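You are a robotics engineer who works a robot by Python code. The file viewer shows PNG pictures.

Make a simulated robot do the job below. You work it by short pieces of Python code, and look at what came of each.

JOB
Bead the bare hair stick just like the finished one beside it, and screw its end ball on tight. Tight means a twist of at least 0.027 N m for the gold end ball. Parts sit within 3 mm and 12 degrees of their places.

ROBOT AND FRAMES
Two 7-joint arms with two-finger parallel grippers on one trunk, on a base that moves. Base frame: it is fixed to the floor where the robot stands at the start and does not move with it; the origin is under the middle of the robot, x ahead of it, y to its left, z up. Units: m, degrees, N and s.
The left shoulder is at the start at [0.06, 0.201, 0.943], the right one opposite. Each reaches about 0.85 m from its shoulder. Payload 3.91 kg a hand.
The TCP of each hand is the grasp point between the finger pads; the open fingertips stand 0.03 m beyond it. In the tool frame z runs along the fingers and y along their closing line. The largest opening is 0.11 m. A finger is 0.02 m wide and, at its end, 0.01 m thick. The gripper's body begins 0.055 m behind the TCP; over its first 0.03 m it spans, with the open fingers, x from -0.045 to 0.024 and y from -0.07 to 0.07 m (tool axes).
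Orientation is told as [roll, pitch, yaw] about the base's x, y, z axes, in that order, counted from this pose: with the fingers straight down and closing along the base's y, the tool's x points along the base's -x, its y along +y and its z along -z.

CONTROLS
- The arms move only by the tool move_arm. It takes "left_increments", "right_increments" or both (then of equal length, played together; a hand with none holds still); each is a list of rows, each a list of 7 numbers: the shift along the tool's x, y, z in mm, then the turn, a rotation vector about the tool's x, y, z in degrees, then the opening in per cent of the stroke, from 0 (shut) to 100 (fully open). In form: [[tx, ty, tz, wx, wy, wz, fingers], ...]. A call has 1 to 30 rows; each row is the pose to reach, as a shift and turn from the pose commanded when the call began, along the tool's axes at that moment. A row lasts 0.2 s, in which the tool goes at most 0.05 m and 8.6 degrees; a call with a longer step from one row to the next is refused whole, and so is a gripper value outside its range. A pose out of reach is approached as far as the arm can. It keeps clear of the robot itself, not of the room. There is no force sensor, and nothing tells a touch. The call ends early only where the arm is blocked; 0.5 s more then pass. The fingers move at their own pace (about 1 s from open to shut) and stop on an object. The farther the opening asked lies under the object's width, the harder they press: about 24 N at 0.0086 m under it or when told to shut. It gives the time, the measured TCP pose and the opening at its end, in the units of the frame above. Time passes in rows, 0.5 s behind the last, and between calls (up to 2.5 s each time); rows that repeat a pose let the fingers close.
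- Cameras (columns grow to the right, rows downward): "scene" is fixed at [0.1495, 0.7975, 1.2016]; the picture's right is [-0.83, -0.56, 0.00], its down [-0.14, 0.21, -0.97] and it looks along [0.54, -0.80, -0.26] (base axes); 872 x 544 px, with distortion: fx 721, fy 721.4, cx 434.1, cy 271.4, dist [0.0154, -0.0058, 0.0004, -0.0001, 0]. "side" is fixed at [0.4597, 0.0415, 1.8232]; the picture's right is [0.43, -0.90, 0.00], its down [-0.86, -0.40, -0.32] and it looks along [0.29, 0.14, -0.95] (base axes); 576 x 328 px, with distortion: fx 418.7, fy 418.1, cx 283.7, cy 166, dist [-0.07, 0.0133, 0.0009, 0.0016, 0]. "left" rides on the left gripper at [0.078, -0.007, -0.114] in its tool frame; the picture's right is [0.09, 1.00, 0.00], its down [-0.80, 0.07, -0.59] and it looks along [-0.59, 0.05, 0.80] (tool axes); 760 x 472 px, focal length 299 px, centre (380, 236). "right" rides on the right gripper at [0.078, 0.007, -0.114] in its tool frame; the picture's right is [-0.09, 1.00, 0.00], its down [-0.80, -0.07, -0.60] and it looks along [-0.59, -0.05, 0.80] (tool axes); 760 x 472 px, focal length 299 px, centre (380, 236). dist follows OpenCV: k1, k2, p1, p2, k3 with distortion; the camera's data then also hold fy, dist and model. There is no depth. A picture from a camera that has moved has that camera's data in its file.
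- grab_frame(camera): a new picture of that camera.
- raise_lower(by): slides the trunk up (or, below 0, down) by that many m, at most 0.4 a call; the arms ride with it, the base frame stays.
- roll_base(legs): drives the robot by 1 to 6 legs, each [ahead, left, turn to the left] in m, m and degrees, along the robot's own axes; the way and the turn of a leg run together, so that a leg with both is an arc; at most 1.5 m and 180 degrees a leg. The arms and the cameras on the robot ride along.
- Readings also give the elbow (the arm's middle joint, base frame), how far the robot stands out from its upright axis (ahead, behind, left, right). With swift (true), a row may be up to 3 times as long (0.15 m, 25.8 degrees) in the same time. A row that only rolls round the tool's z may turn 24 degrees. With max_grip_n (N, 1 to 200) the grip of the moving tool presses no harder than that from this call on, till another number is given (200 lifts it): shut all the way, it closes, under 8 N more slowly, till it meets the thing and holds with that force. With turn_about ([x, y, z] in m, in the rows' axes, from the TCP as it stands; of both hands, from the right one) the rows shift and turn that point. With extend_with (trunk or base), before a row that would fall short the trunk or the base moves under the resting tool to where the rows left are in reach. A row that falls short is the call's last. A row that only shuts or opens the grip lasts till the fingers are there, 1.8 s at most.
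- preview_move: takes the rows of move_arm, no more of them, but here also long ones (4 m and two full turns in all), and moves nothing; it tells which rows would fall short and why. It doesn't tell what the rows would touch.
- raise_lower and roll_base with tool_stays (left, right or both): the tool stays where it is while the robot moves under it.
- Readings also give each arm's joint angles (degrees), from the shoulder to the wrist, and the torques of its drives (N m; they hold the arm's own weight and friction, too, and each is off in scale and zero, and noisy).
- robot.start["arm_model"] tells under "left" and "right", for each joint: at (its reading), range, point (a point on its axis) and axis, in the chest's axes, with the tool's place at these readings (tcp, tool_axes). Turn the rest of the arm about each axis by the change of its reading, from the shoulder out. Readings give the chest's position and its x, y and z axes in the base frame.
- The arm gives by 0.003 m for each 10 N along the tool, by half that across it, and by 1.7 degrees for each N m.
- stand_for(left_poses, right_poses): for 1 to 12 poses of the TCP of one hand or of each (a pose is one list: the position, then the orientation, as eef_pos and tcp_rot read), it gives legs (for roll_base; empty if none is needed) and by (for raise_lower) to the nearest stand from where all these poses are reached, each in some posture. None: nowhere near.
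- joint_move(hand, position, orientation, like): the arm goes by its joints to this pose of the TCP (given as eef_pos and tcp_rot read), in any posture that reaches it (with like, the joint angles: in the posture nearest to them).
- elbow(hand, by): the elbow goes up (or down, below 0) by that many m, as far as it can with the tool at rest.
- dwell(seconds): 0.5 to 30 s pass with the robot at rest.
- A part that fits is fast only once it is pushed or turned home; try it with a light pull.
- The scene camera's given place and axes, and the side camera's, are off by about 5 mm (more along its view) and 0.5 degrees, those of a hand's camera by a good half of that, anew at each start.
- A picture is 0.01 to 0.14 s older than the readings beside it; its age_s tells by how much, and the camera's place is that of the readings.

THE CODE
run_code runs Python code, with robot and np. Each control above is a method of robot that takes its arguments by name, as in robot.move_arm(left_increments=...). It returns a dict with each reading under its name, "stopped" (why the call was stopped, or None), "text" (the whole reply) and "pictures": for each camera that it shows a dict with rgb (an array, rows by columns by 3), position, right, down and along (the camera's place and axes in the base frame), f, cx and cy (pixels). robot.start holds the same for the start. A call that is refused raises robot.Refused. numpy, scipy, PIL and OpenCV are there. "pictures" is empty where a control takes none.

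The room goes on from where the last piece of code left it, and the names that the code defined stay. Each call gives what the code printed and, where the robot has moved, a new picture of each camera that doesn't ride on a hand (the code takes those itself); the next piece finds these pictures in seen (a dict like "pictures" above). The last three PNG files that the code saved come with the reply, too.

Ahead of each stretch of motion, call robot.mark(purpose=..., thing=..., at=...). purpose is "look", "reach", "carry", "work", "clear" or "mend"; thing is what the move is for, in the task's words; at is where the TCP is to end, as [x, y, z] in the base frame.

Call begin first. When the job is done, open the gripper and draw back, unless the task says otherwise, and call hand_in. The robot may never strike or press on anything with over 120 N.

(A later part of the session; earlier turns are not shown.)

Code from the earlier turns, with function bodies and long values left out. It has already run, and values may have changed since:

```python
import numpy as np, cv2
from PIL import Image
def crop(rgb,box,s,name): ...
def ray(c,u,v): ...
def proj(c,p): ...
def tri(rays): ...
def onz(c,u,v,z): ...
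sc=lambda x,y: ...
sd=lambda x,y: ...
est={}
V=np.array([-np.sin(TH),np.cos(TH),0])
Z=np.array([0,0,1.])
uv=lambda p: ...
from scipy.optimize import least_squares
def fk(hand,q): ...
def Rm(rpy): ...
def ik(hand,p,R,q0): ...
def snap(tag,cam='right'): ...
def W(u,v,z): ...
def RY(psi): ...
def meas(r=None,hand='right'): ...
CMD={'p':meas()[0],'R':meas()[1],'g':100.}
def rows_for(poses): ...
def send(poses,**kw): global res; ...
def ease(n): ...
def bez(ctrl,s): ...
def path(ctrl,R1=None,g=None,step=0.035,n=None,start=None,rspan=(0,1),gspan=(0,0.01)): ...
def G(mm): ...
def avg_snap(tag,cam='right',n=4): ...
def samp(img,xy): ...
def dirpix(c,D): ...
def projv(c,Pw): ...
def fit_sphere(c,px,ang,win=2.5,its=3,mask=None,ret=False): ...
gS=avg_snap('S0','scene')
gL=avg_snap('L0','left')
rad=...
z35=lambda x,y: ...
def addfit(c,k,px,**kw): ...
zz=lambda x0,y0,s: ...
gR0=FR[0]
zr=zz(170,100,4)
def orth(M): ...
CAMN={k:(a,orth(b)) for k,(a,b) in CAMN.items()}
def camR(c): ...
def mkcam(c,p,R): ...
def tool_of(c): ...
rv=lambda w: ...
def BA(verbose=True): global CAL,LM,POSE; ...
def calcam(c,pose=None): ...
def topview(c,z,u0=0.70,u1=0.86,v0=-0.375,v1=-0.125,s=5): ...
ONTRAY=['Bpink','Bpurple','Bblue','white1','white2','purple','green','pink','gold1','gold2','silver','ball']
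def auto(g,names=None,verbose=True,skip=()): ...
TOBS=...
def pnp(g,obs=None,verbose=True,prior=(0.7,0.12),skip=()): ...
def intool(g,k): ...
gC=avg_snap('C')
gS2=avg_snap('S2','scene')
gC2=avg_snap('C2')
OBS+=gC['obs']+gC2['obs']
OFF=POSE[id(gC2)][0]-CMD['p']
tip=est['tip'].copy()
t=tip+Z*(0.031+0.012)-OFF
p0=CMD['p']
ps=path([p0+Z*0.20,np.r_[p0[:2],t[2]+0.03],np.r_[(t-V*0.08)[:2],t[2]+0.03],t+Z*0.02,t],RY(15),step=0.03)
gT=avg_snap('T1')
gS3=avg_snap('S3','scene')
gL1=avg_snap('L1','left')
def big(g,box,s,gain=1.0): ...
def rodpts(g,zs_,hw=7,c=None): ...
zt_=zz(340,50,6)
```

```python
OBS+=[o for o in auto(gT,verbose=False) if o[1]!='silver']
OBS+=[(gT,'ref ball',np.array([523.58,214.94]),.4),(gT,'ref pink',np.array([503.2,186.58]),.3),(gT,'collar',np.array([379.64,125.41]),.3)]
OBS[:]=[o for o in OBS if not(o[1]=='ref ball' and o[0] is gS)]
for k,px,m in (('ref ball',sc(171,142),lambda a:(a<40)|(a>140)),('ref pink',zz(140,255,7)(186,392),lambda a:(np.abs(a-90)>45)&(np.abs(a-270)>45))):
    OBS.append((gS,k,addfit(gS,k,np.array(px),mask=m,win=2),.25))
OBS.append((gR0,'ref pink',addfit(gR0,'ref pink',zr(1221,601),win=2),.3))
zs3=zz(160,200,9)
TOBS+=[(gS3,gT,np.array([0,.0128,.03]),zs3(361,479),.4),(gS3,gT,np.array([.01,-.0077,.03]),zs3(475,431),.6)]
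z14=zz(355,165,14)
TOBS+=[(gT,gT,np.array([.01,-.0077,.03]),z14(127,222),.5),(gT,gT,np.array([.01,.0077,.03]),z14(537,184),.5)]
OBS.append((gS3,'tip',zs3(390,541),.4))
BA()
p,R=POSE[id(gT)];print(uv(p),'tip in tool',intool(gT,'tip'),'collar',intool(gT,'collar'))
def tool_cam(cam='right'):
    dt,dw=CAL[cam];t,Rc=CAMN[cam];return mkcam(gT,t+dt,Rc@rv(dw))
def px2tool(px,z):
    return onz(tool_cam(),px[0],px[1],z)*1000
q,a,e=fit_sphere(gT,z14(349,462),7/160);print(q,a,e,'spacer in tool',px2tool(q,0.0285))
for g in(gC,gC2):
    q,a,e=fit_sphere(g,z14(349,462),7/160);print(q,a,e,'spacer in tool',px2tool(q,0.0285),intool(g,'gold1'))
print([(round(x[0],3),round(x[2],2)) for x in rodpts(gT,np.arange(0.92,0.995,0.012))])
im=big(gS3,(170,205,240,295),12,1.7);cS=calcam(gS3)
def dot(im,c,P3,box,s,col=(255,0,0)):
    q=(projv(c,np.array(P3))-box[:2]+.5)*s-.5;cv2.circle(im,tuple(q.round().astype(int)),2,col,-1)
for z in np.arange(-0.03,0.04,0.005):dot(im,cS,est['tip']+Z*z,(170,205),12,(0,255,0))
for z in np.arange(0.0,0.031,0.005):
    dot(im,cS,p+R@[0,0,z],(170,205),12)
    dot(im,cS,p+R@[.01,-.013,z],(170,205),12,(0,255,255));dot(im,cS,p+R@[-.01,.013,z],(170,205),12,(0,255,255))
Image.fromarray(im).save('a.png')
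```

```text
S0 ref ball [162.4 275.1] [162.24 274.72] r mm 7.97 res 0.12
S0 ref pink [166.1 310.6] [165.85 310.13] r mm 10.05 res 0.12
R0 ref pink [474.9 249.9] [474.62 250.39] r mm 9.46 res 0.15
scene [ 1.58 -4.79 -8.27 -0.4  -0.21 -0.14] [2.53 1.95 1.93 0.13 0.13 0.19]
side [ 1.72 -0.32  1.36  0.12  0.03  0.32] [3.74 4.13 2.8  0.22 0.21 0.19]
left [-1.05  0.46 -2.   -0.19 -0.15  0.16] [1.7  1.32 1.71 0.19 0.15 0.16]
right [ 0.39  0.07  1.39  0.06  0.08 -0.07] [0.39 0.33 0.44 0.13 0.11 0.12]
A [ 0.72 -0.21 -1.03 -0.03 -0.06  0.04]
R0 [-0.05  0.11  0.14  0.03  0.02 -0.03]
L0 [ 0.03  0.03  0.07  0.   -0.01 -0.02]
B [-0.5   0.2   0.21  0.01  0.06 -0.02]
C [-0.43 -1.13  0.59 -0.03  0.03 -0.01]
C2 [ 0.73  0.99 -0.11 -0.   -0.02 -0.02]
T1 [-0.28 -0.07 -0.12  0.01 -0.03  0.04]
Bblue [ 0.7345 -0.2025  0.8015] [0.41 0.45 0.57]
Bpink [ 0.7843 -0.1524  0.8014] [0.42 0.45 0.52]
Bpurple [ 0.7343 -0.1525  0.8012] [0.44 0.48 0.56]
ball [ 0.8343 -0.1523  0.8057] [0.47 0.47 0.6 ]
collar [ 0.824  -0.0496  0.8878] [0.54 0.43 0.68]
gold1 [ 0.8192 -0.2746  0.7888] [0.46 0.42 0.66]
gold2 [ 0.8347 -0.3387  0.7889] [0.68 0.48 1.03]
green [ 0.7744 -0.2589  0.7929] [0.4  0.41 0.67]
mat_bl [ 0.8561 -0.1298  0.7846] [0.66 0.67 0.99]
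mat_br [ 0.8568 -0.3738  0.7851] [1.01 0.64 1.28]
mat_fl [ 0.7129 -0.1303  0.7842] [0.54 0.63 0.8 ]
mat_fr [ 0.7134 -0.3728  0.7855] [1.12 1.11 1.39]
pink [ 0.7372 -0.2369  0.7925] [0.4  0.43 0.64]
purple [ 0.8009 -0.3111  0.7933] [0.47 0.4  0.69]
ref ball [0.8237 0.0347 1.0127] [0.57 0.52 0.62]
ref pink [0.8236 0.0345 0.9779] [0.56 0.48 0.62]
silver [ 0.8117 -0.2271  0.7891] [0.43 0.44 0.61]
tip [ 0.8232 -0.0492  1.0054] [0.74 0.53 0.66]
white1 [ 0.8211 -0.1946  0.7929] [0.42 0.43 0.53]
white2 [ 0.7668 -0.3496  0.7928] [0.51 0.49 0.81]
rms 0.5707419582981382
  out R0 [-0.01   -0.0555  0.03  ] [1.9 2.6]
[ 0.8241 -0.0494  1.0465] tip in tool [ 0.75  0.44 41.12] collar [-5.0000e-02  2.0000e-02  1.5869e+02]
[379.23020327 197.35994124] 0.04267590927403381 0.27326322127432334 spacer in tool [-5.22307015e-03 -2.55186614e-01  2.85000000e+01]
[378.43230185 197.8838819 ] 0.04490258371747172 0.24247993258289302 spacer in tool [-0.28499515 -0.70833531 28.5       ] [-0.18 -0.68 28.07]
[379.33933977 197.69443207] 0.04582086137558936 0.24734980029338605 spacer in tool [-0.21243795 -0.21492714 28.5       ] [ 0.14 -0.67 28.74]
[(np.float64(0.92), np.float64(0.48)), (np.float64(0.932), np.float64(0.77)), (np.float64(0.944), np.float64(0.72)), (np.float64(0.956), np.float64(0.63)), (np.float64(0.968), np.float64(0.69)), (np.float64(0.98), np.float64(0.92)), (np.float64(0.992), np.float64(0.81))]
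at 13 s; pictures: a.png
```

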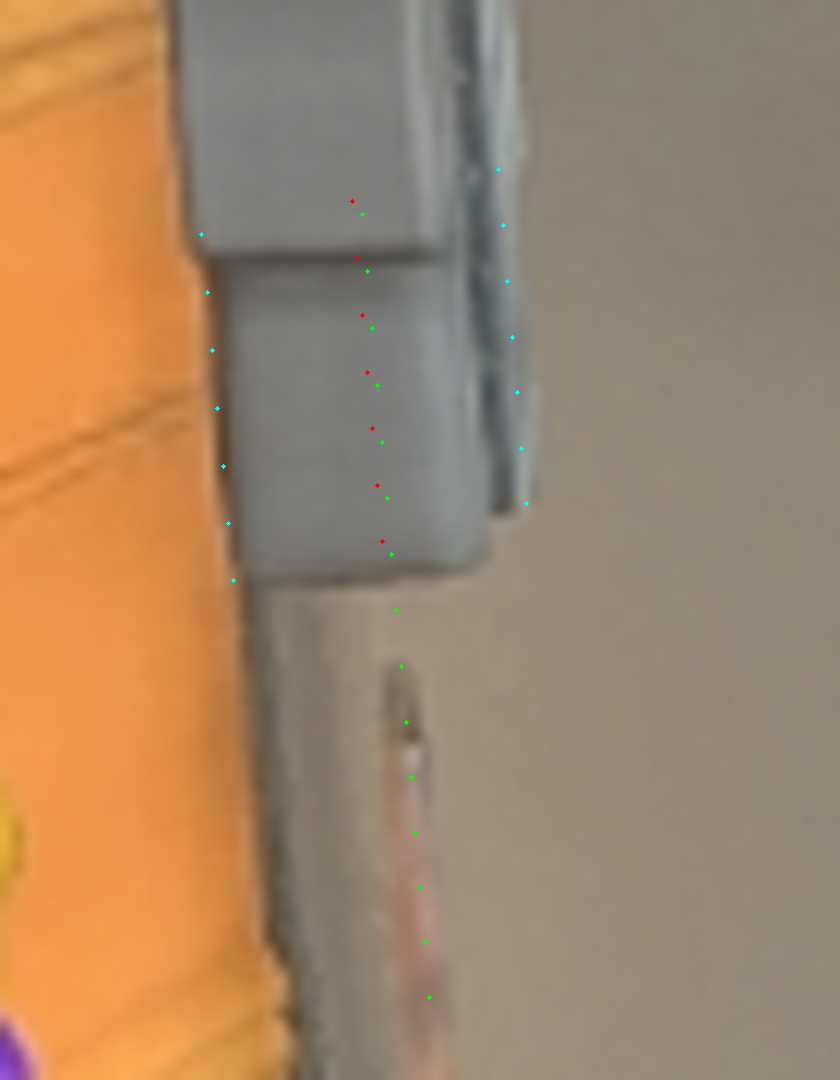

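```python
est['tip']=W(0.8236,-0.0496,1.0054)
TIP=est['tip'].copy()
REFPX={}
def stand_obs(g,verbose=False):
    ob=[o for o in auto(g,verbose=verbose) if o[1] not in('silver','gold2')]
    ob+=auto(g,names=['ref ball','ref pink']+(['collar'] if COLLAR else []),verbose=verbose)
    return ob
COLLAR=True
def finger_shift(gs,ref=None,box=(186,222,218,254),guess=(0,0)):
    """shift of the fingers in the scene picture against the reference picture, px"""
    ref=ref or gS3
    x0,y0,x1,y1=box;A=ref['rgbf'];B=gs['rgbf']
    ys,xs=np.mgrid[y0:y1,x0:x1]
    m=np.abs(xs-(201+(ys-240)*0.075))<10.5
    xy=np.stack([xs[m],ys[m]],-1).astype(float);a=samp(A,xy).mean(1)
    best=None
    for dx in np.arange(-3,3.1,1):
      for dy in np.arange(-3,3.1,1):
        b=samp(B,xy+guess+np.array([dx,dy])).mean(1);cc=np.corrcoef(a,b)[0,1]
        if best is None or cc>best[0]:best=(cc,np.array([dx,dy])+guess)
    s=least_squares(lambda x:samp(B,xy+x[:2]).mean(1)*x[2]+x[3]-a,np.r_[best[1]+.1,1,0],diff_step=None,jac='3-point',x_scale=1,**{}) if False else None
    from scipy.optimize import minimize
    r=minimize(lambda x:-np.corrcoef(a,samp(B,xy+x).mean(1))[0,1],best[1],method='Nelder-Mead',options={'initial_simplex':[best[1],best[1]+[.5,0],best[1]+[0,.5]],'xatol':.01})
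    return r.x,-r.fun
def at_rod(tag,bead,zs_=None):
    g=avg_snap(tag);gs=avg_snap(tag+'s','scene')
    pnp(g,obs=stand_obs(g));pnp(g,obs=stand_obs(g))
    p,R=POSE[id(g)]
    # where the rod's axis passes the bead's height
    b=p+R@np.array(bead)/1000;e=(R.T@(np.r_[TIP[:2],b[2]]-b))*1000
    print('rod minus bead, tool xy mm',e[:2].round(2),'bead centre above tip',round((b[2]-TIP[2])*1000,1),'tool z',uv(R[:,2]))
    if zs_ is None:zs_=np.arange(0.94,0.99,0.01)
    o=rodpts(g,zs_);print('rod line px (left +)',[round(float(x[2]),2) for x in o])
    cS=calcam(gs);p1,R1=POSE[id(gT)];tp=np.array([0,0.014,0.02])
    pred=projv(cS,p+R@tp)-projv(cS,p1+R1@tp)
    s,cc=finger_shift(gs,guess=pred);print('scene finger shift minus predicted, px',(s-pred).round(2),round(cc,3))
    return g,gs,e
est['collar']=W(0.8238,-0.0498,0.8878)
bead=[-0.1,-0.25,28.5]
p,R=POSE[id(gT)];b=p+R@np.array(bead)/1000
d=np.r_[TIP[:2]-b[:2],TIP[2]+0.0055-b[2]];print(uv(d)*1000)
send(path([CMD['p']+d],n=2)+[(CMD['p']+d,CMD['R'],0.)])
g,gs,e=at_rod('T2',bead)
Image.fromarray(np.hstack([big(g,(355,155,405,225),12,1.4),big(gs,(180,220,230,290),12,1.7)])).save('a.png')
```

```text
[-0.6  0.1 -7.1]
t 14.1 stopped None uvz [ 0.8235 -0.0485  1.0389] err mm [-0.6  0.8 -0.1] rot [0.0, 0.1, 41.4] gap 0.0136 q [-20.1, 38.0, 13.1, 58.2, -25.3, 95.0, 15.9]
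pnp T2 ['Bpink', 'white1', 'ball', 'ref ball', 'ref pink', 'collar'] corr [ 0.94 -0.48  0.91 -0.03 -0.03 -0.02] rms 0.61 uvz [ 0.824  -0.0502  1.0399]
pnp T2 ['Bpink', 'white1', 'purple', 'ball', 'ref ball', 'ref pink', 'collar'] corr [ 0.9  -0.53  0.9  -0.01 -0.04 -0.04] rms 0.59 uvz [ 0.824  -0.0503  1.0399]
rod minus bead, tool xy mm [0.27 1.01] bead centre above tip 6.0 tool z [-0.0011 -0.0014 -1.    ]
rod line px (left +) [0.01, 0.01, 0.08, 0.16, 0.17, -0.05]
scene finger shift minus predicted, px [ 0.11 -0.33] 0.94
at 14 s; pictures: scene, side, a.png
```

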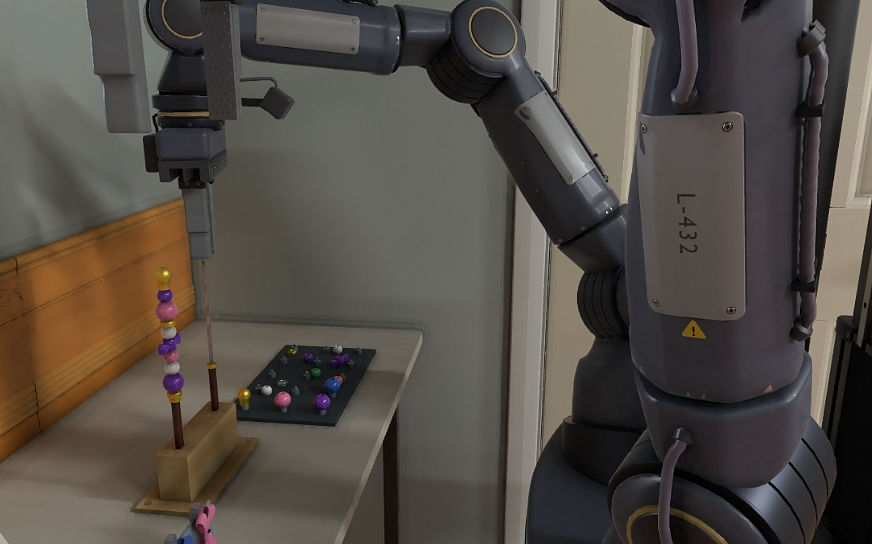

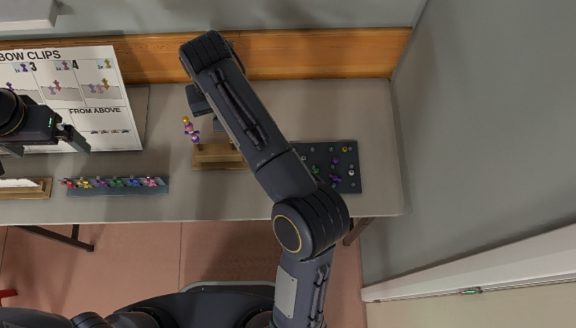

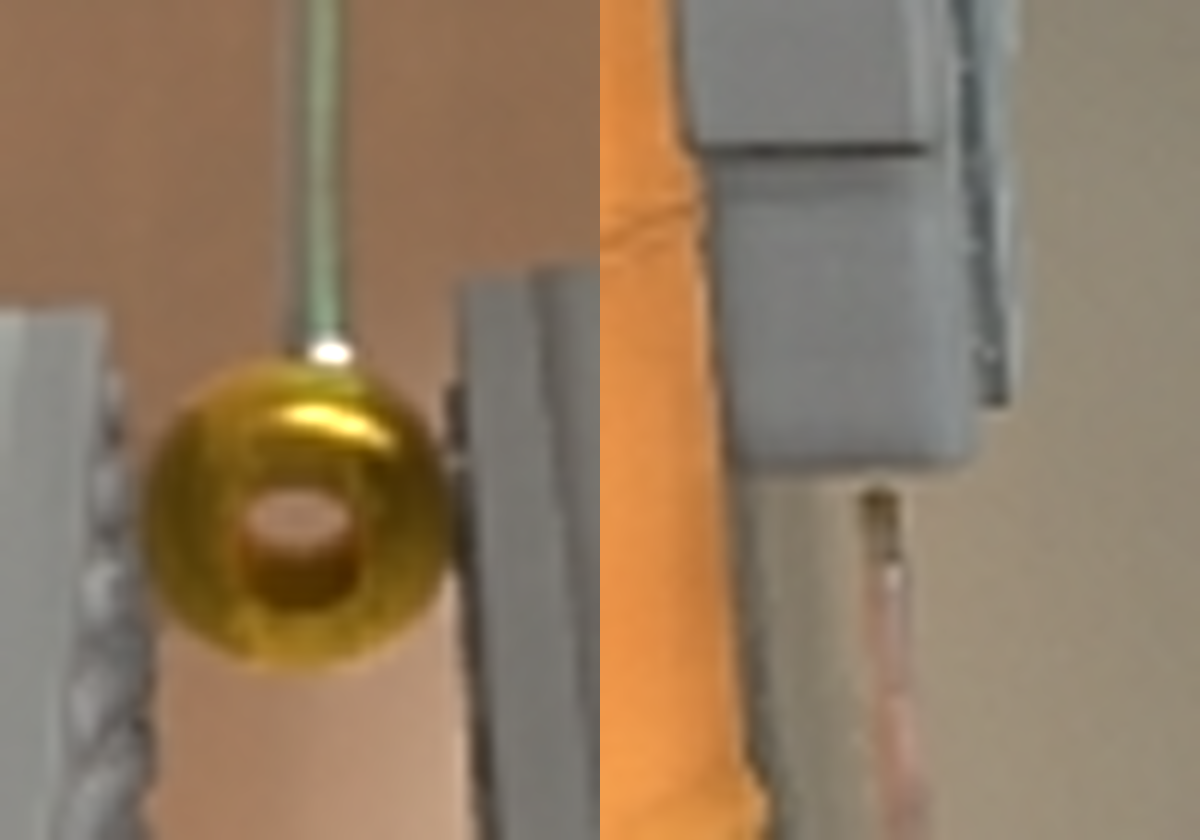

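```python
p,R=POSE[id(g)]
d=R@np.array([0.3,0.9,0])/1000-Z*0.0018
send([(CMD['p']+d,CMD['R'],0.)])
g,gs,e=at_rod('T3',bead)
Image.fromarray(np.hstack([big(g,(355,155,405,225),12,1.4),big(gs,(180,220,230,290),12,1.7)])).save('a.png')
```

```text
t 14.6 stopped None uvz [ 0.8234 -0.0478  1.0372] err mm [-0.2  0.7 -0. ] rot [0.0, 0.1, 41.4] gap 0.0136 q [-20.1, 37.9, 13.1, 58.7, -25.2, 94.8, 16.0]
pnp T3 ['Bpink', 'white1', 'green', 'ball', 'ref ball', 'ref pink', 'collar'] corr [ 0.47 -0.94  0.66 -0.1  -0.06  0.05] rms 0.52 uvz [ 0.823  -0.0495  1.0385]
pnp T3 ['Bpink', 'white1', 'green', 'ball', 'ref ball', 'ref pink', 'collar'] corr [ 0.47 -0.95  0.66 -0.1  -0.06  0.05] rms 0.52 uvz [ 0.823  -0.0495  1.0385]
rod minus bead, tool xy mm [-0.52  0.04] bead centre above tip 4.6 tool z [-0.0016 -0.0027 -1.    ]
rod line px (left +) [0.01, -0.03, 0.14, 0.09, 0.11, -0.07]
scene finger shift minus predicted, px [0.39 0.06] 0.92
at 15 s; pictures: scene, side, a.png
```

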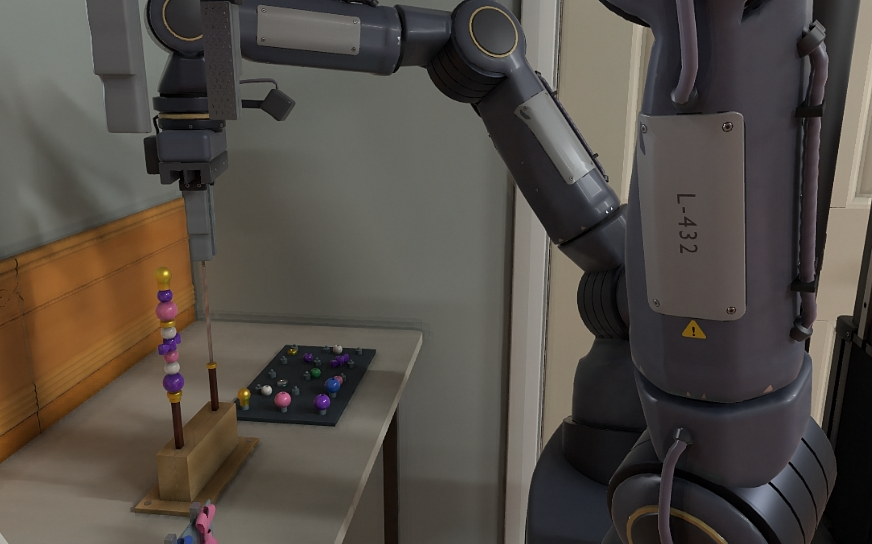

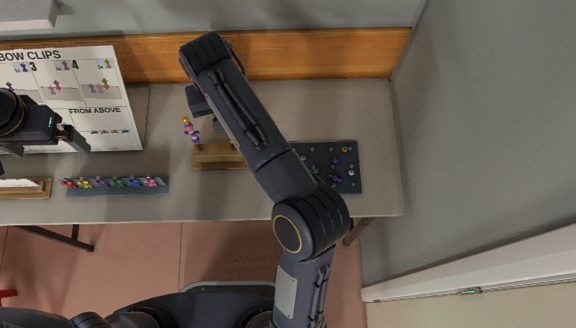

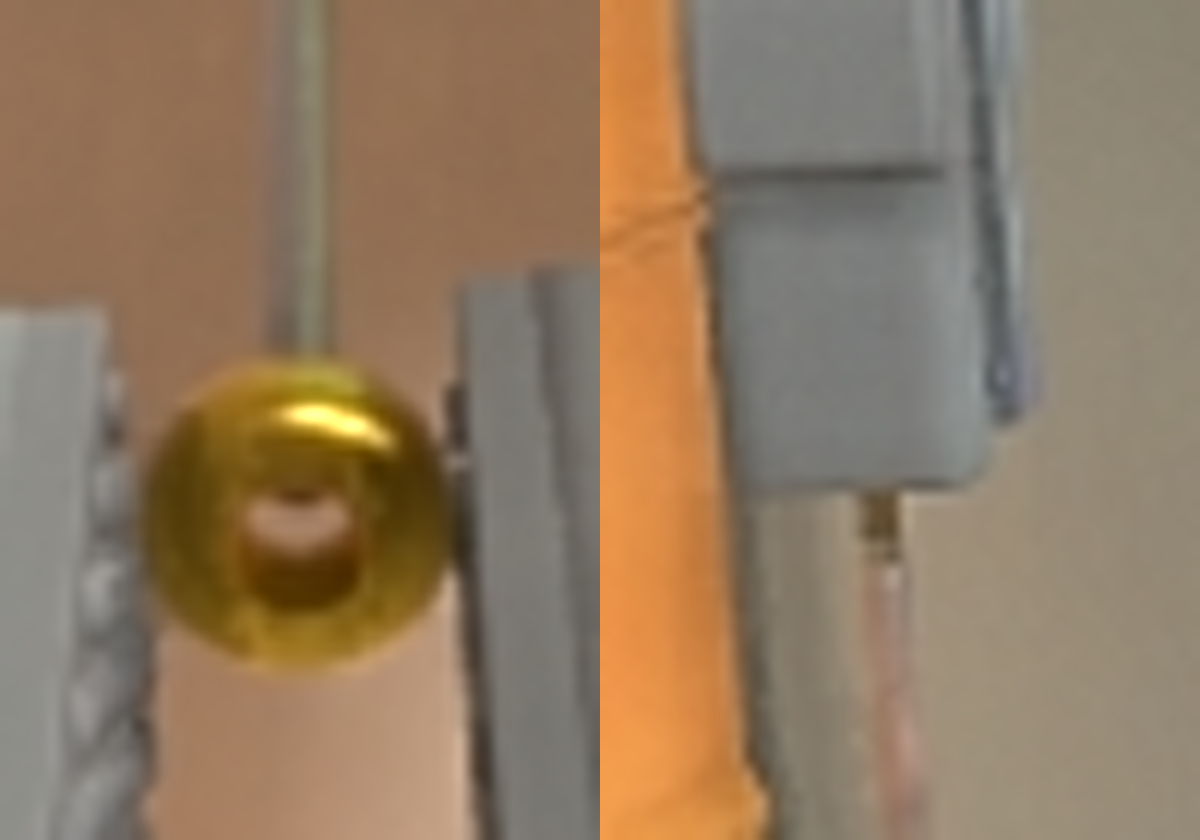

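```python
p,R=POSE[id(g)]
d=R@np.array([-0.45,0.0,0])/1000
c0=CMD['p']+d
send([(c0-Z*z,CMD['R'],0.) for z in(0.001,0.005,0.009)])
g,gs,e=at_rod('T4',bead,np.arange(0.94,0.98,0.01))
Image.fromarray(np.hstack([big(g,(355,155,405,225),12,1.4),big(gs,(180,220,230,290),12,1.7)])).save('a.png')
```

```text
t 15.5 stopped None uvz [ 0.8231 -0.0496  1.0299] err mm [-0.9 -1.1  1.7] rot [0.0, 0.1, 41.4] gap 0.0136 q [-19.6, 37.9, 13.0, 60.2, -25.2, 93.2, 16.2]
pnp T4 ['Bpink', 'white1', 'ball', 'ref ball', 'ref pink', 'collar'] corr [-0.05 -0.17  1.22 -0.02 -0.03  0.03] rms 0.49 uvz [ 0.8234 -0.0497  1.0301]
pnp T4 ['Bpink', 'white1', 'ball', 'ref ball', 'ref pink', 'collar'] corr [-0.05 -0.17  1.22 -0.02 -0.03  0.03] rms 0.49 uvz [ 0.8234 -0.0497  1.0301]
rod minus bead, tool xy mm [-0.17  0.31] bead centre above tip -3.8 tool z [-9.0e-04 -1.1e-03 -1.0e+00]
rod line px (left +) [0.17, 0.31, 0.35, 0.39, 0.31]
scene finger shift minus predicted, px [0.01 0.51] 0.919
at 16 s; pictures: scene, side, a.png
```

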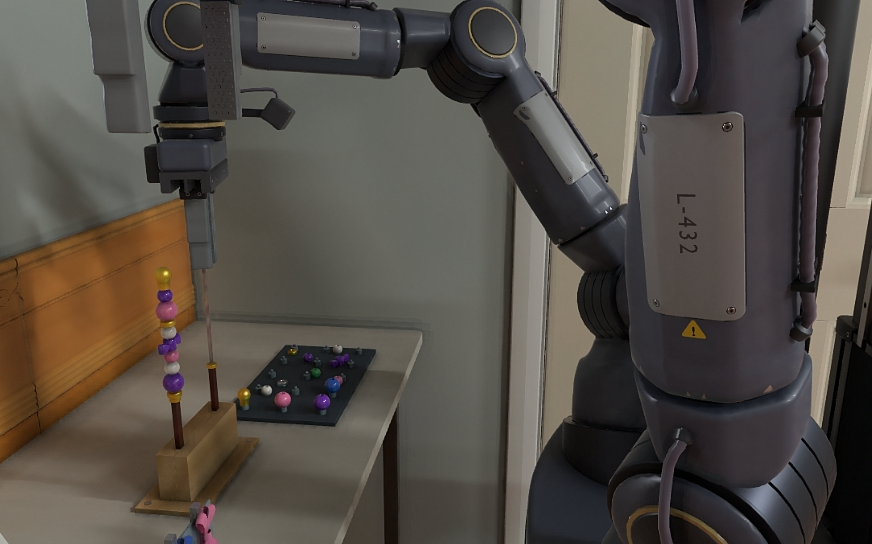

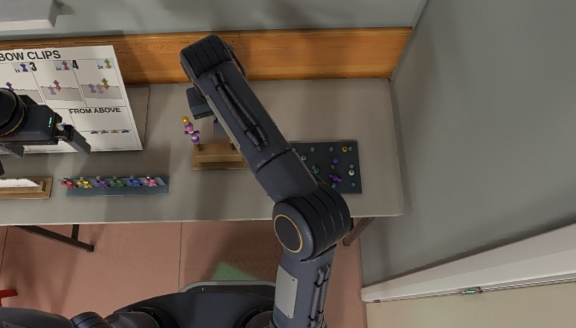

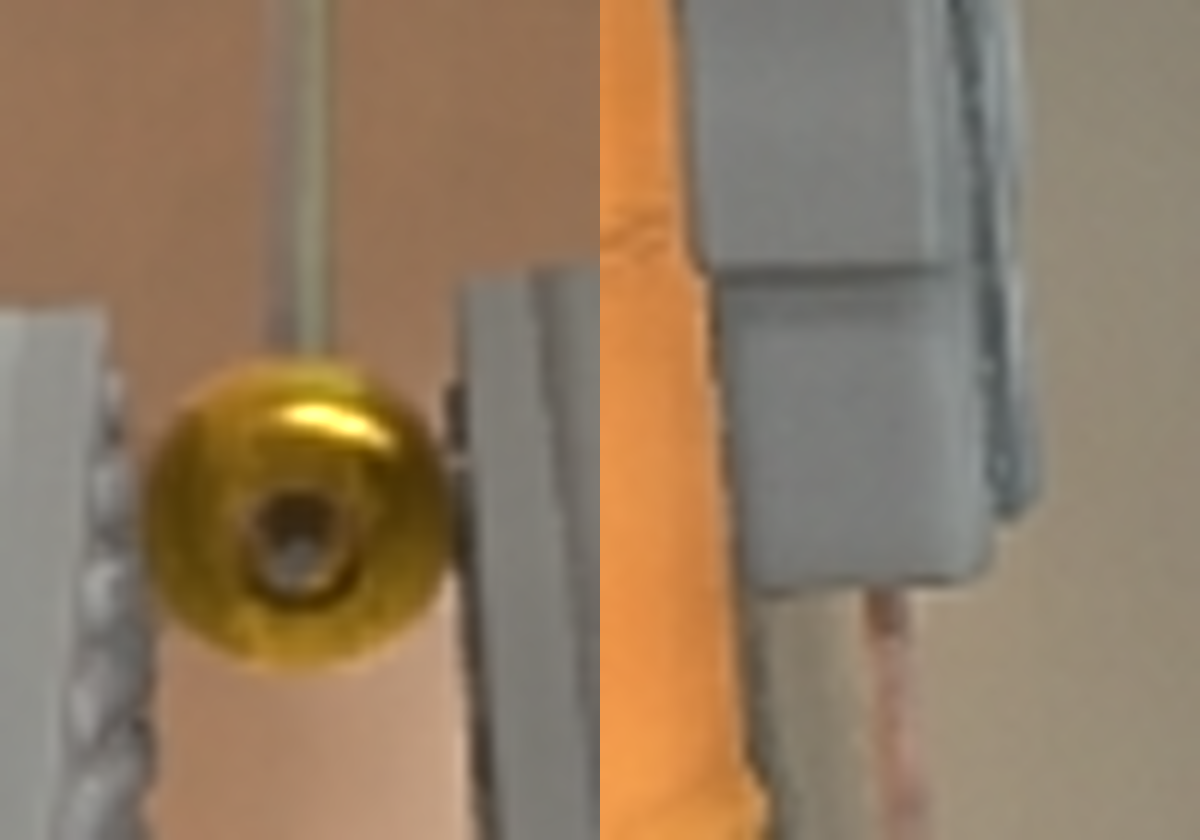

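```python
send(path([CMD['p']-Z*0.056],n=6))
g,gs,e=at_rod('T5',bead,np.arange(0.985,1.0,0.005))
Image.fromarray(np.hstack([big(g,(345,130,415,270),6,1.4),big(gs,(150,260,260,400),6,1.7)])).save('a.png')
```

```text
t 17.1 stopped None uvz [ 0.8235 -0.0482  0.9732] err mm [-0.6  0.3  1. ] rot [0.0, 0.1, 41.4] gap 0.0136 q [-17.6, 38.4, 12.2, 69.0, -25.5, 83.7, 17.6]
pnp T5 ['Bpink', 'white1', 'ball', 'collar'] corr [ 0.33 -0.24  0.33 -0.06 -0.07  0.03] rms 0.38 uvz [ 0.8234 -0.0494  0.9738]
pnp T5 ['Bpink', 'white1', 'ball', 'collar'] corr [ 0.33 -0.24  0.33 -0.06 -0.07  0.03] rms 0.38 uvz [ 0.8234 -0.0494  0.9738]
rod minus bead, tool xy mm [-0.09  0.12] bead centre above tip -60.1 tool z [-7.0e-04 -3.5e-03 -1.0e+00]
rod line px (left +) [-0.08, -0.07, -0.12, -0.04]
scene finger shift minus predicted, px [-0.11  0.69] 0.762
at 17 s; pictures: scene, side, a.png
```

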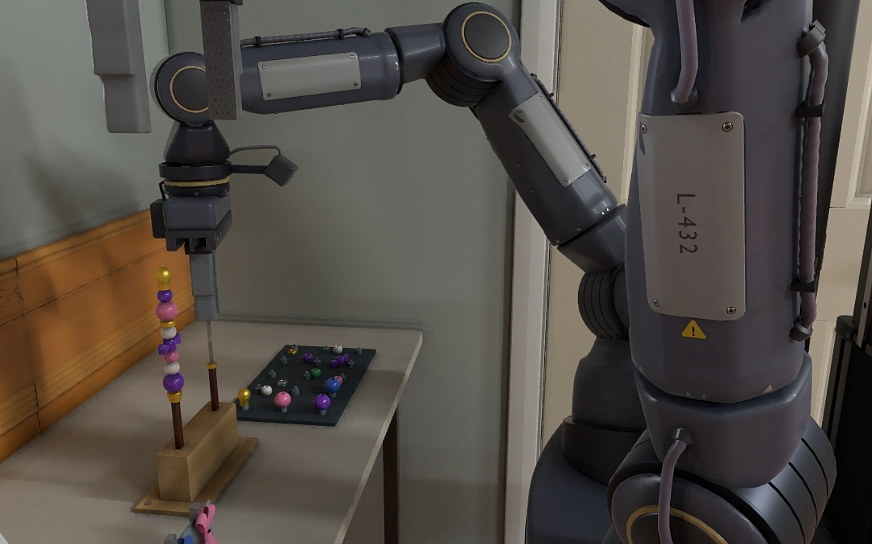

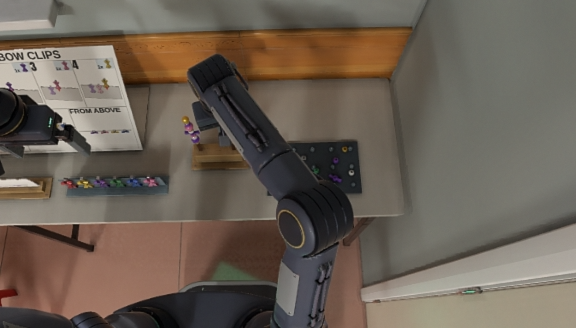

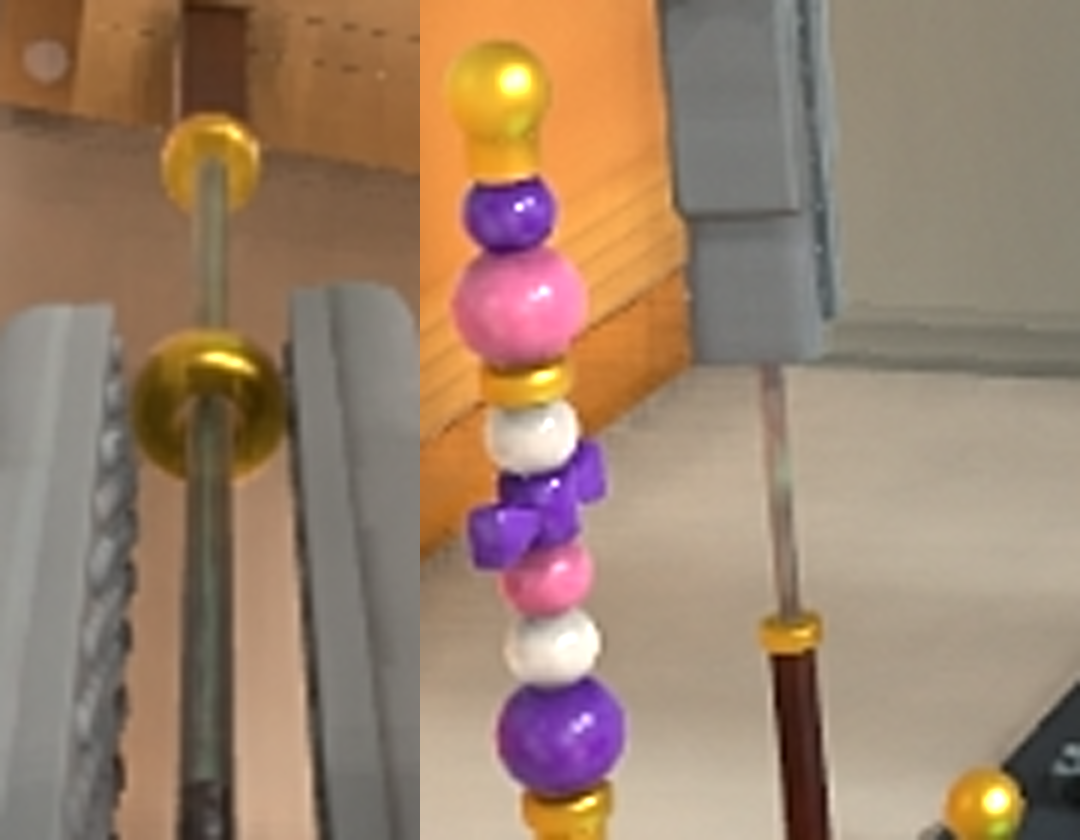

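```python
COLLAR=False
robot.mark(purpose='clear',thing='gold spacer bead',at=POSE[id(g)][0].tolist())
send([(CMD['p'],CMD['R'],G(32))])
gs=avg_snap('chk1','scene',n=2)
OFFT=POSE[id(g)][0]-CMD['p'];print('OFFT',uv(OFFT))
OFFM=W(-0.0015,0,0.0017)
k='Bpurple'
gp=est[k]+Z*0.024
robot.mark(purpose='reach',thing='big purple bead',at=gp.tolist())
p0=CMD['p'];xb=CMD['R'][:,0]
t=gp+Z*0.022-OFFM
ps=path([p0+xb*0.08+Z*0.03,np.r_[(t+V*0.02)[:2],1.0],t+Z*0.07,t],RY(15),step=0.028)
for q in ps:print(uv(q[0]))
send(ps)
g=avg_snap('Bp hover');pnp(g);print(intool(g,k))
Image.fromarray(big(gs,(150,260,260,420),5,1.7)).save('a.png')
Image.fromarray(big(g,(200,80,560,280),3,1.4)).save('b.png')
```

```text
t 17.9 stopped None uvz [ 0.8236 -0.048   0.9734] err mm [-0.5  0.4  1.2] rot [0.0, 0.1, 41.4] gap 0.0317 q [-17.6, 38.5, 12.2, 68.9, -25.5, 83.9, 17.6]
OFFT [-0.0006 -0.001   0.0016]
[ 0.808  -0.0538  0.9783]
[ 0.7866 -0.0651  0.9851]
[ 0.764  -0.0849  0.9872]
[ 0.7473 -0.1104  0.9751]
[ 0.7395 -0.1309  0.949 ]
[ 0.7368 -0.1433  0.9182]
[ 0.736  -0.1495  0.8886]
[ 0.7358 -0.152   0.8636]
[ 0.7358 -0.1525  0.8455]
t 20.1 stopped None uvz [ 0.734  -0.1535  0.8458] err mm [-1.8 -0.9  0.3] rot [0.0, 0.2, 41.3] gap 0.0317 q [-3.5, 26.5, 8.7, 106.3, -29.1, 55.4, 14.5]
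pnp Bp hover ['Bpink', 'Bpurple', 'Bblue', 'white2', 'purple', 'green', 'pink'] corr [ 1.1  -0.24  0.97 -0.09 -0.1   0.11] rms 0.38 uvz [ 0.7346 -0.1544  0.8467]
[-0.42  1.96 45.49]
at 20 s; pictures: scene, side, a.png, b.png
```

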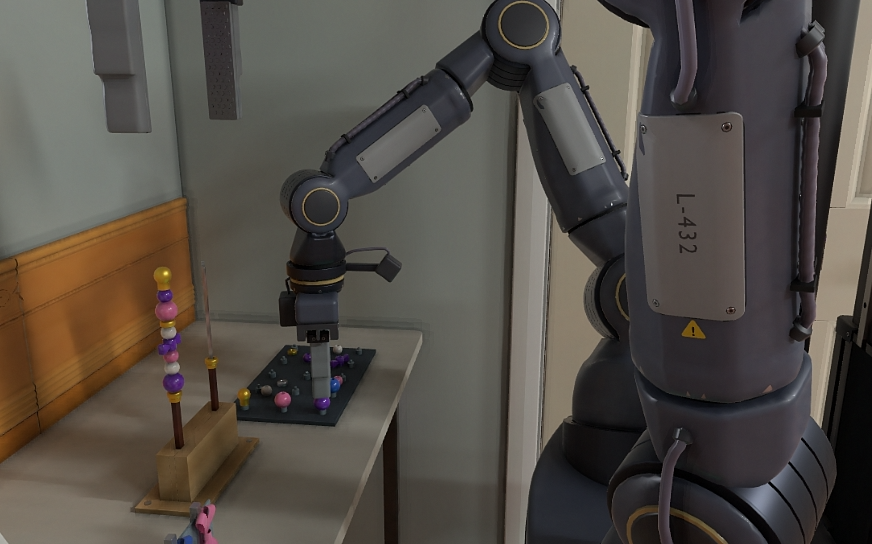

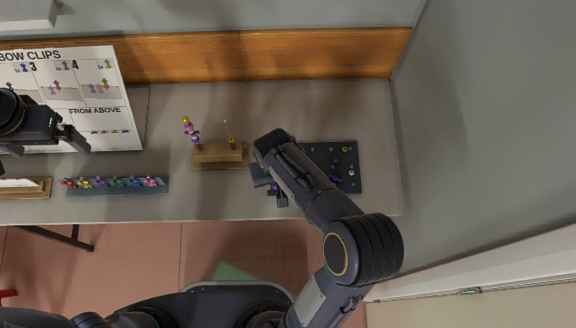

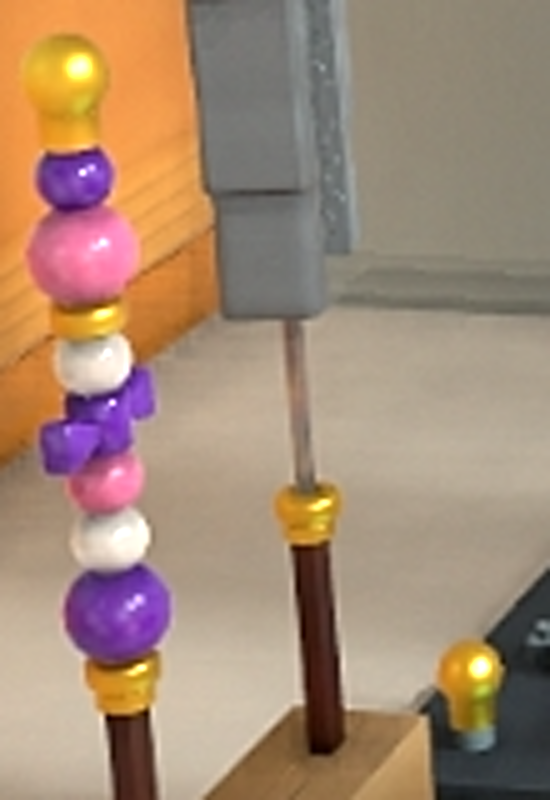

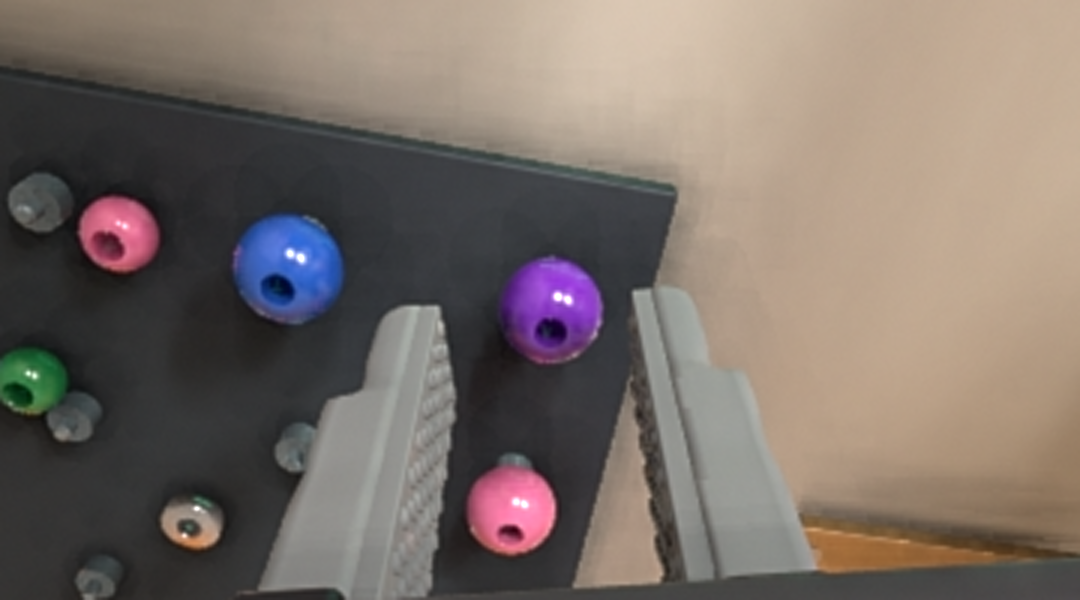

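```python
OBS+=g['obs']
p,R=POSE[id(g)]
d=R@np.array([-0.4,1.2,21.7])/1000
send(path([CMD['p']+d],n=3))
g=avg_snap('Bp down');pnp(g);print(intool(g,k))
Image.fromarray(big(g,(310,140,450,250),7,1.4)).save('b.png')
```

```text
t 21.1 stopped None uvz [ 0.734  -0.1522  0.8254] err mm [-1.9 -0.9  1.6] rot [-0.1, 0.1, 41.4] gap 0.0317 q [-3.4, 28.9, 7.6, 107.6, -30.6, 51.7, 15.7]
pnp Bp down ['Bpurple', 'Bblue', 'purple', 'green', 'pink'] corr [ 0.77  0.26 -0.38 -0.03 -0.07  0.04] rms 0.61 uvz [ 0.7345 -0.1528  0.8248]
[ 0.08  0.41 23.6 ]
at 21 s; pictures: scene, side, b.png
```

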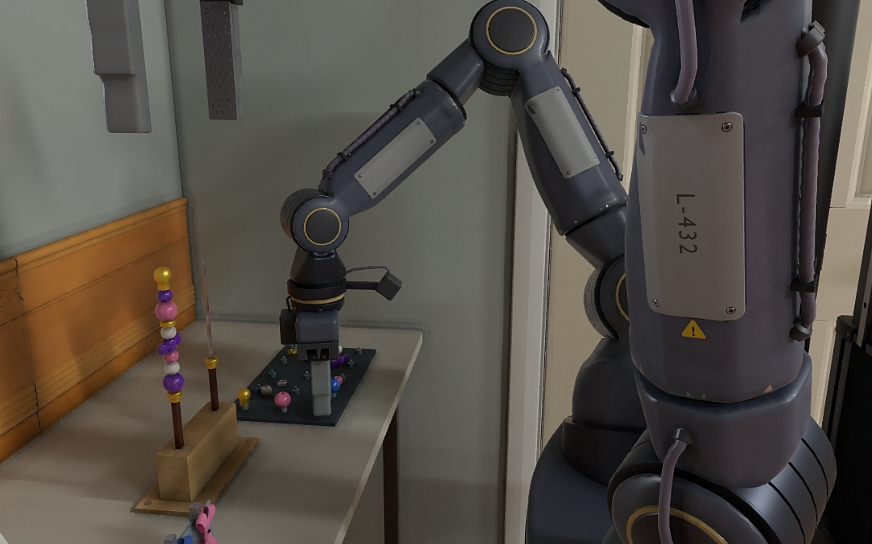

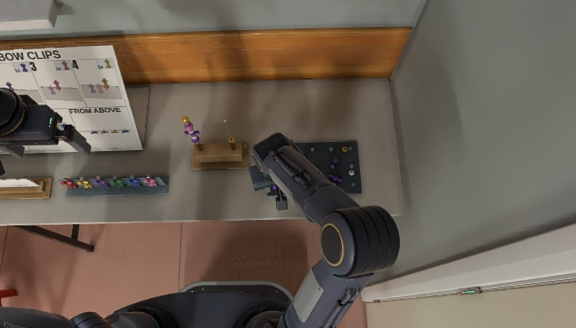

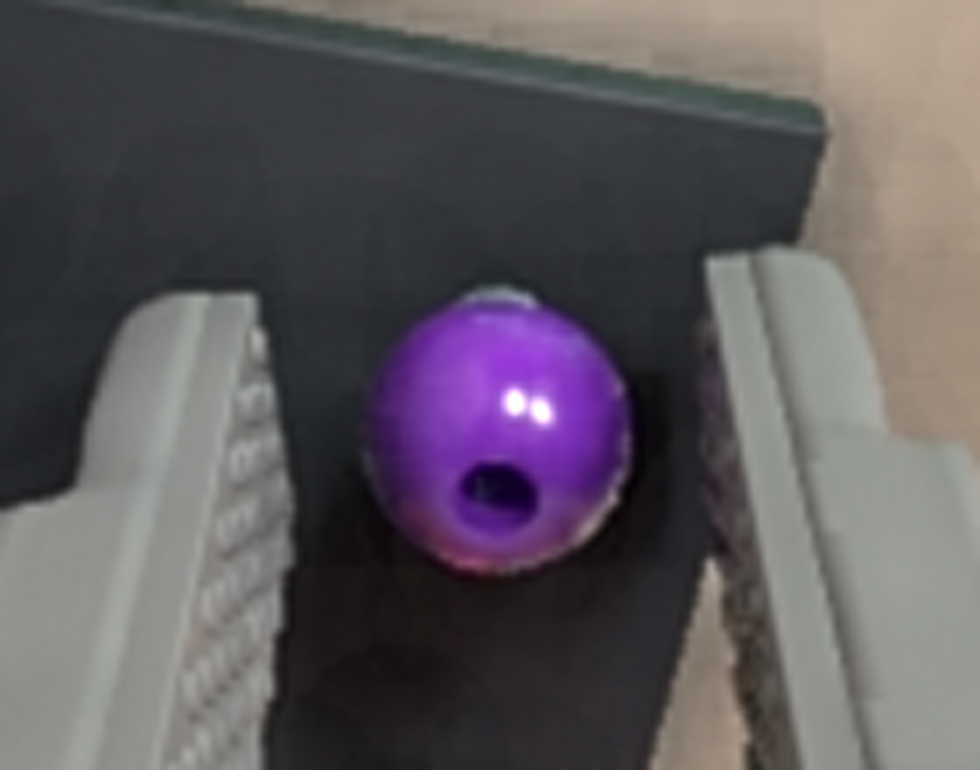

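```python
def grip(k,force=8):
    send([(CMD['p'],CMD['R'],0.)],max_grip_n=force)
    g=avg_snap(k+' held');pnp(g,skip=(k,));b=intool(g,k)
    q,a,e=fit_sphere(g,projv(tool_cam(),np.array([b[0],-0.25,b[2]])/1000),rad[k]/160 if k in rad else 7/160)
    b2=px2tool(q,b[2]/1000);print('held',b,'by picture',b2.round(2),'e',round(e,2))
    if k in ONTRAY:ONTRAY.remove(k)
    return g,b2
def carry(bead,half,psi=15,gap=0.007,off=None):
    """from the tray to the bead's underside gap above the tip"""
    R1=RY(psi);off=OFFT if off is None else off
    t=TIP+Z*(gap+half/1000)-R1@np.array(bead)/1000-off
    p0=CMD['p'];top=t[2]+0.022
    dirv=np.r_[(t-p0)[:2],0];dirv/=np.linalg.norm(dirv)
    first=[(p0+Z*0.004,CMD['R'],CMD['g']),(p0+Z*0.016,CMD['R'],CMD['g'])]
    ctrl=[np.r_[p0[:2],top-0.03],np.r_[p0[:2],top+0.015],np.r_[(t-dirv*0.05)[:2],top+0.01],np.r_[t[:2],top],t+Z*0.008]
    ps=first+path(ctrl,R1,step=0.03,start=first[-1],rspan=(0.0,0.9))
    ps+=[(t+Z*0.003,R1,CMD['g']),(t,R1,CMD['g'])]
    for q in ps[:-3]:
        if np.linalg.norm((q[0]-TIP)[:2])<0.05:assert q[0][2]>TIP[2]+0.042,uv(q[0])
    send(ps)
def showrod(g,gs,g0=None):
    ims=[big(g,(350,160,410,240),10,1.4),big(gs,(180,215,230,295),10,1.7)]
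    if g0 is not None:ims=[big(g0,(350,160,410,240),10,1.6)]+ims
    Image.fromarray(np.hstack(ims)).save('a.png')
def bead_now(g,bead,r):
    q,a,e=fit_sphere(g,projv(tool_cam(),np.array(bead)/1000),r/158);b=px2tool(q,bead[2]/1000);print('bead now',b.round(2),'r',round(a*158,2),round(e,2));return b
g0,bead=grip(k)
robot.mark(purpose='carry',thing='big purple bead',at=(TIP+Z*(0.024-0.056)).tolist())
carry(bead,9.6)
g,gs,e=at_rod('Bp T1',bead);bead_now(g,bead,9.8);showrod(g,gs,g0)
```

```text
t 22.4 stopped None uvz [ 0.7341 -0.1525  0.8258] err mm [-1.8 -1.1  2. ] rot [-0.1, 0.0, 41.4] gap 0.0188 q [-3.3, 28.8, 7.6, 107.7, -30.6, 51.6, 15.7]
pnp Bpurple held ['Bblue', 'white2', 'purple', 'green', 'pink'] corr [ 0.62 -0.18 -0.32  0.05 -0.03  0.05] rms 0.67 uvz [ 0.7344 -0.1532  0.8252]
held [-0.07  0.7  23.94] by picture [-0.25 -0.18 23.94] e 0.55
t 25.7 stopped None uvz [ 0.8234 -0.0474  1.045 ] err mm [-0.6  1.   0.6] rot [-0.1, 0.0, 41.4] gap 0.0188 q [-20.3, 38.1, 13.4, 57.0, -25.5, 96.1, 15.8]
pnp Bp T1 ['Bpink', 'white1', 'ball', 'ref ball', 'ref pink'] corr [ 0.93 -0.79  0.68 -0.13 -0.02 -0.03] rms 0.35 uvz [ 0.8241 -0.0492  1.0453]
pnp Bp T1 ['Bpink', 'white1', 'ball', 'ref ball', 'ref pink'] corr [ 0.93 -0.79  0.68 -0.13 -0.02 -0.03] rms 0.36 uvz [ 0.8241 -0.0493  1.0453]
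rod minus bead, tool xy mm [0.79 0.06] bead centre above tip 16.0 tool z [-0.0011 -0.0042 -1.    ]
rod line px (left +) [-0.46, -0.42, -0.55, -0.58, -0.72, -0.89]
scene finger shift minus predicted, px [0.28 0.22] 0.889
bead now [ 0.07 -0.17 23.94] r 9.68 0.15
at 26 s; pictures: scene, side, a.png
```

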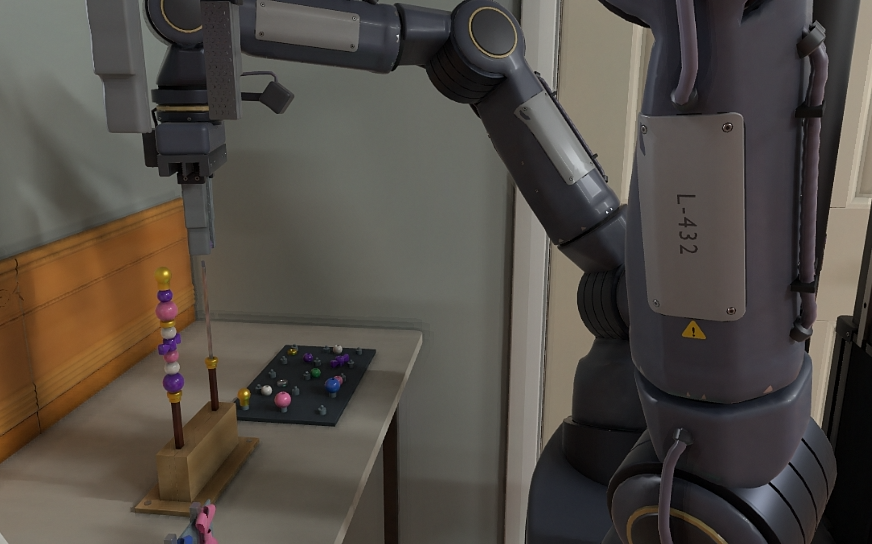

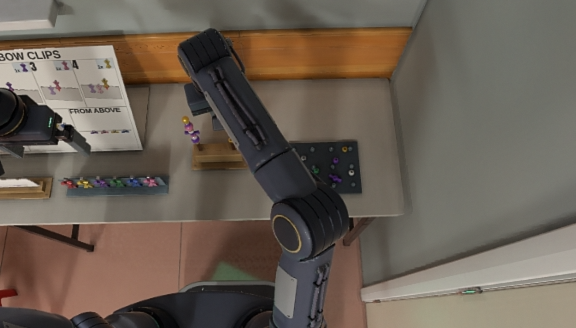

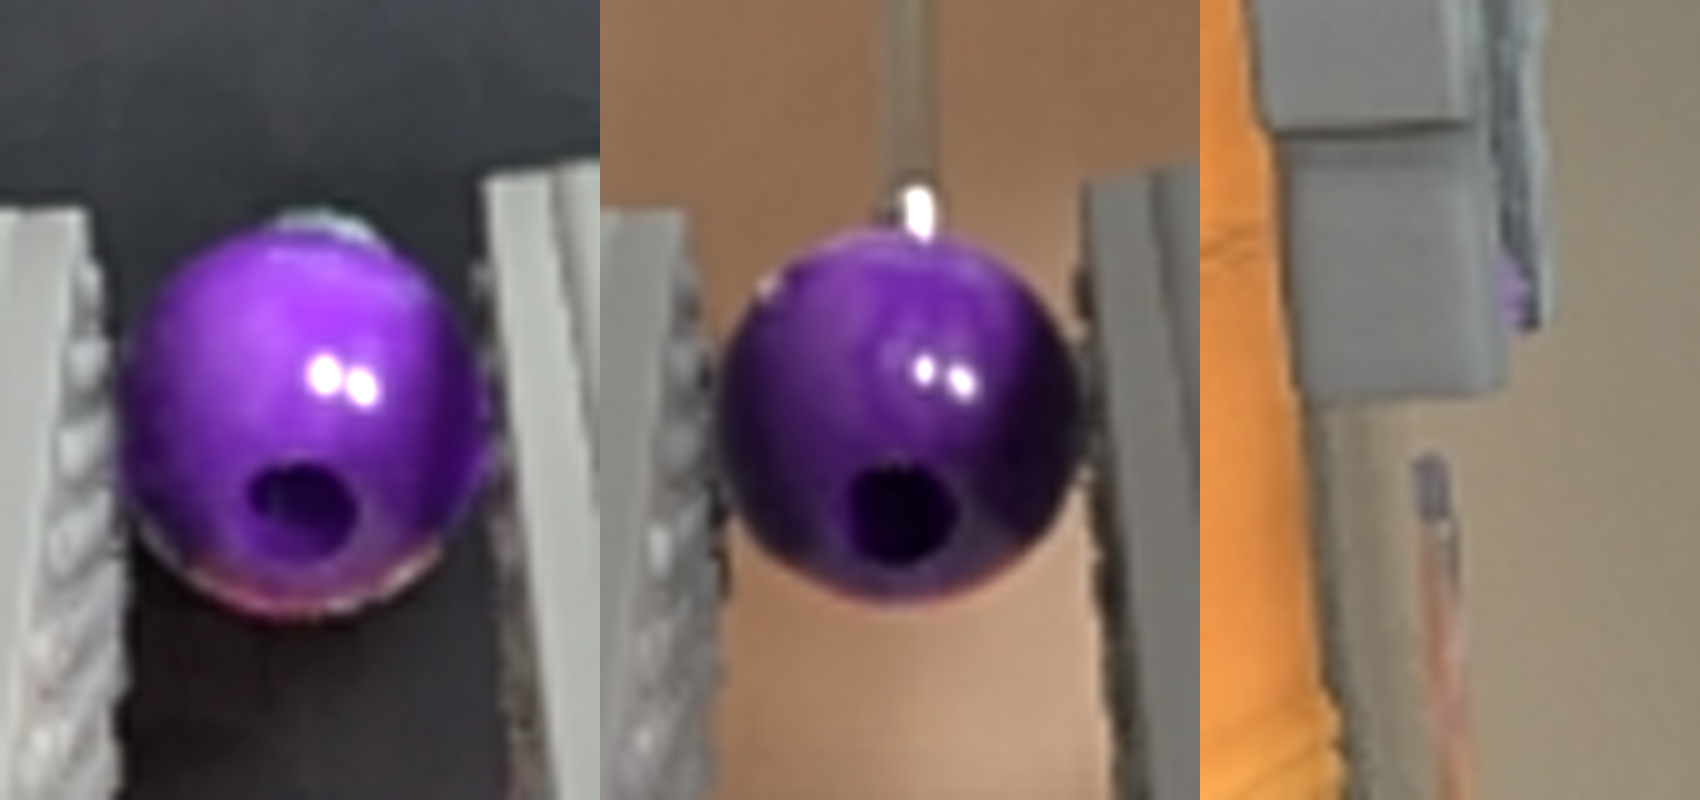

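```python
def rod_err(tag,bead,r,zs_=None,fitbead=True):
    g,gs,e=at_rod(tag,bead,zs_)
    b=bead_now(g,bead,r) if fitbead else np.array(bead)
    o=rodpts(g,zs_ if zs_ is not None else np.arange(0.94,0.99,0.01))
    dy=-np.median([x[2] for x in o[-4:]])*0.57
    e=e[:2]-(b-bead)[:2]+[0,dy]
    p,R=POSE[id(g)];h=((p+R@b/1000)[2]-TIP[2])*1000
    print('=> rod minus bead',e.round(2),'centre above tip',round(h,1))
    return g,gs,e,h
def nudge(e,dz,n=2):
    d=CMD['R']@np.r_[e,0]/1000;c0=CMD['p']+d
    send([(c0-Z*dz/1000*s,CMD['R'],CMD['g']) for s in ((0.6,1) if n==2 else ease(n))])
nudge([0.35,0.45],4.8)
g,gs,e,h=rod_err('Bp T2',bead,9.8);showrod(g,gs)
```

```text
t 26.4 stopped None uvz [ 0.8232 -0.0488  1.0409] err mm [-0.3 -0.7  1.3] rot [-0.1, 0.0, 41.4] gap 0.0188 q [-20.1, 37.9, 13.4, 58.1, -25.4, 95.2, 16.0]
pnp Bp T2 ['Bpink', 'white1', 'ball', 'ref ball', 'ref pink'] corr [ 0.36 -0.07  0.17 -0.02 -0.02 -0.02] rms 0.18 uvz [ 0.8237 -0.0493  1.0413]
pnp Bp T2 ['Bpink', 'white1', 'ball', 'ref ball', 'ref pink'] corr [ 0.36 -0.07  0.17 -0.02 -0.02 -0.02] rms 0.18 uvz [ 0.8237 -0.0493  1.0413]
rod minus bead, tool xy mm [ 0.41 -0.05] bead centre above tip 12.0 tool z [ 8.0e-04 -1.5e-03 -1.0e+00]
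rod line px (left +) [-0.3, -0.3, -0.16, -0.1, -0.05, -0.17]
scene finger shift minus predicted, px [0.04 0.36] 0.899
bead now [ 0.09 -0.17 23.94] r 9.69 0.14
=> rod minus bead [0.07 0.01] centre above tip 12.0
at 26 s; pictures: scene, side, a.png
```

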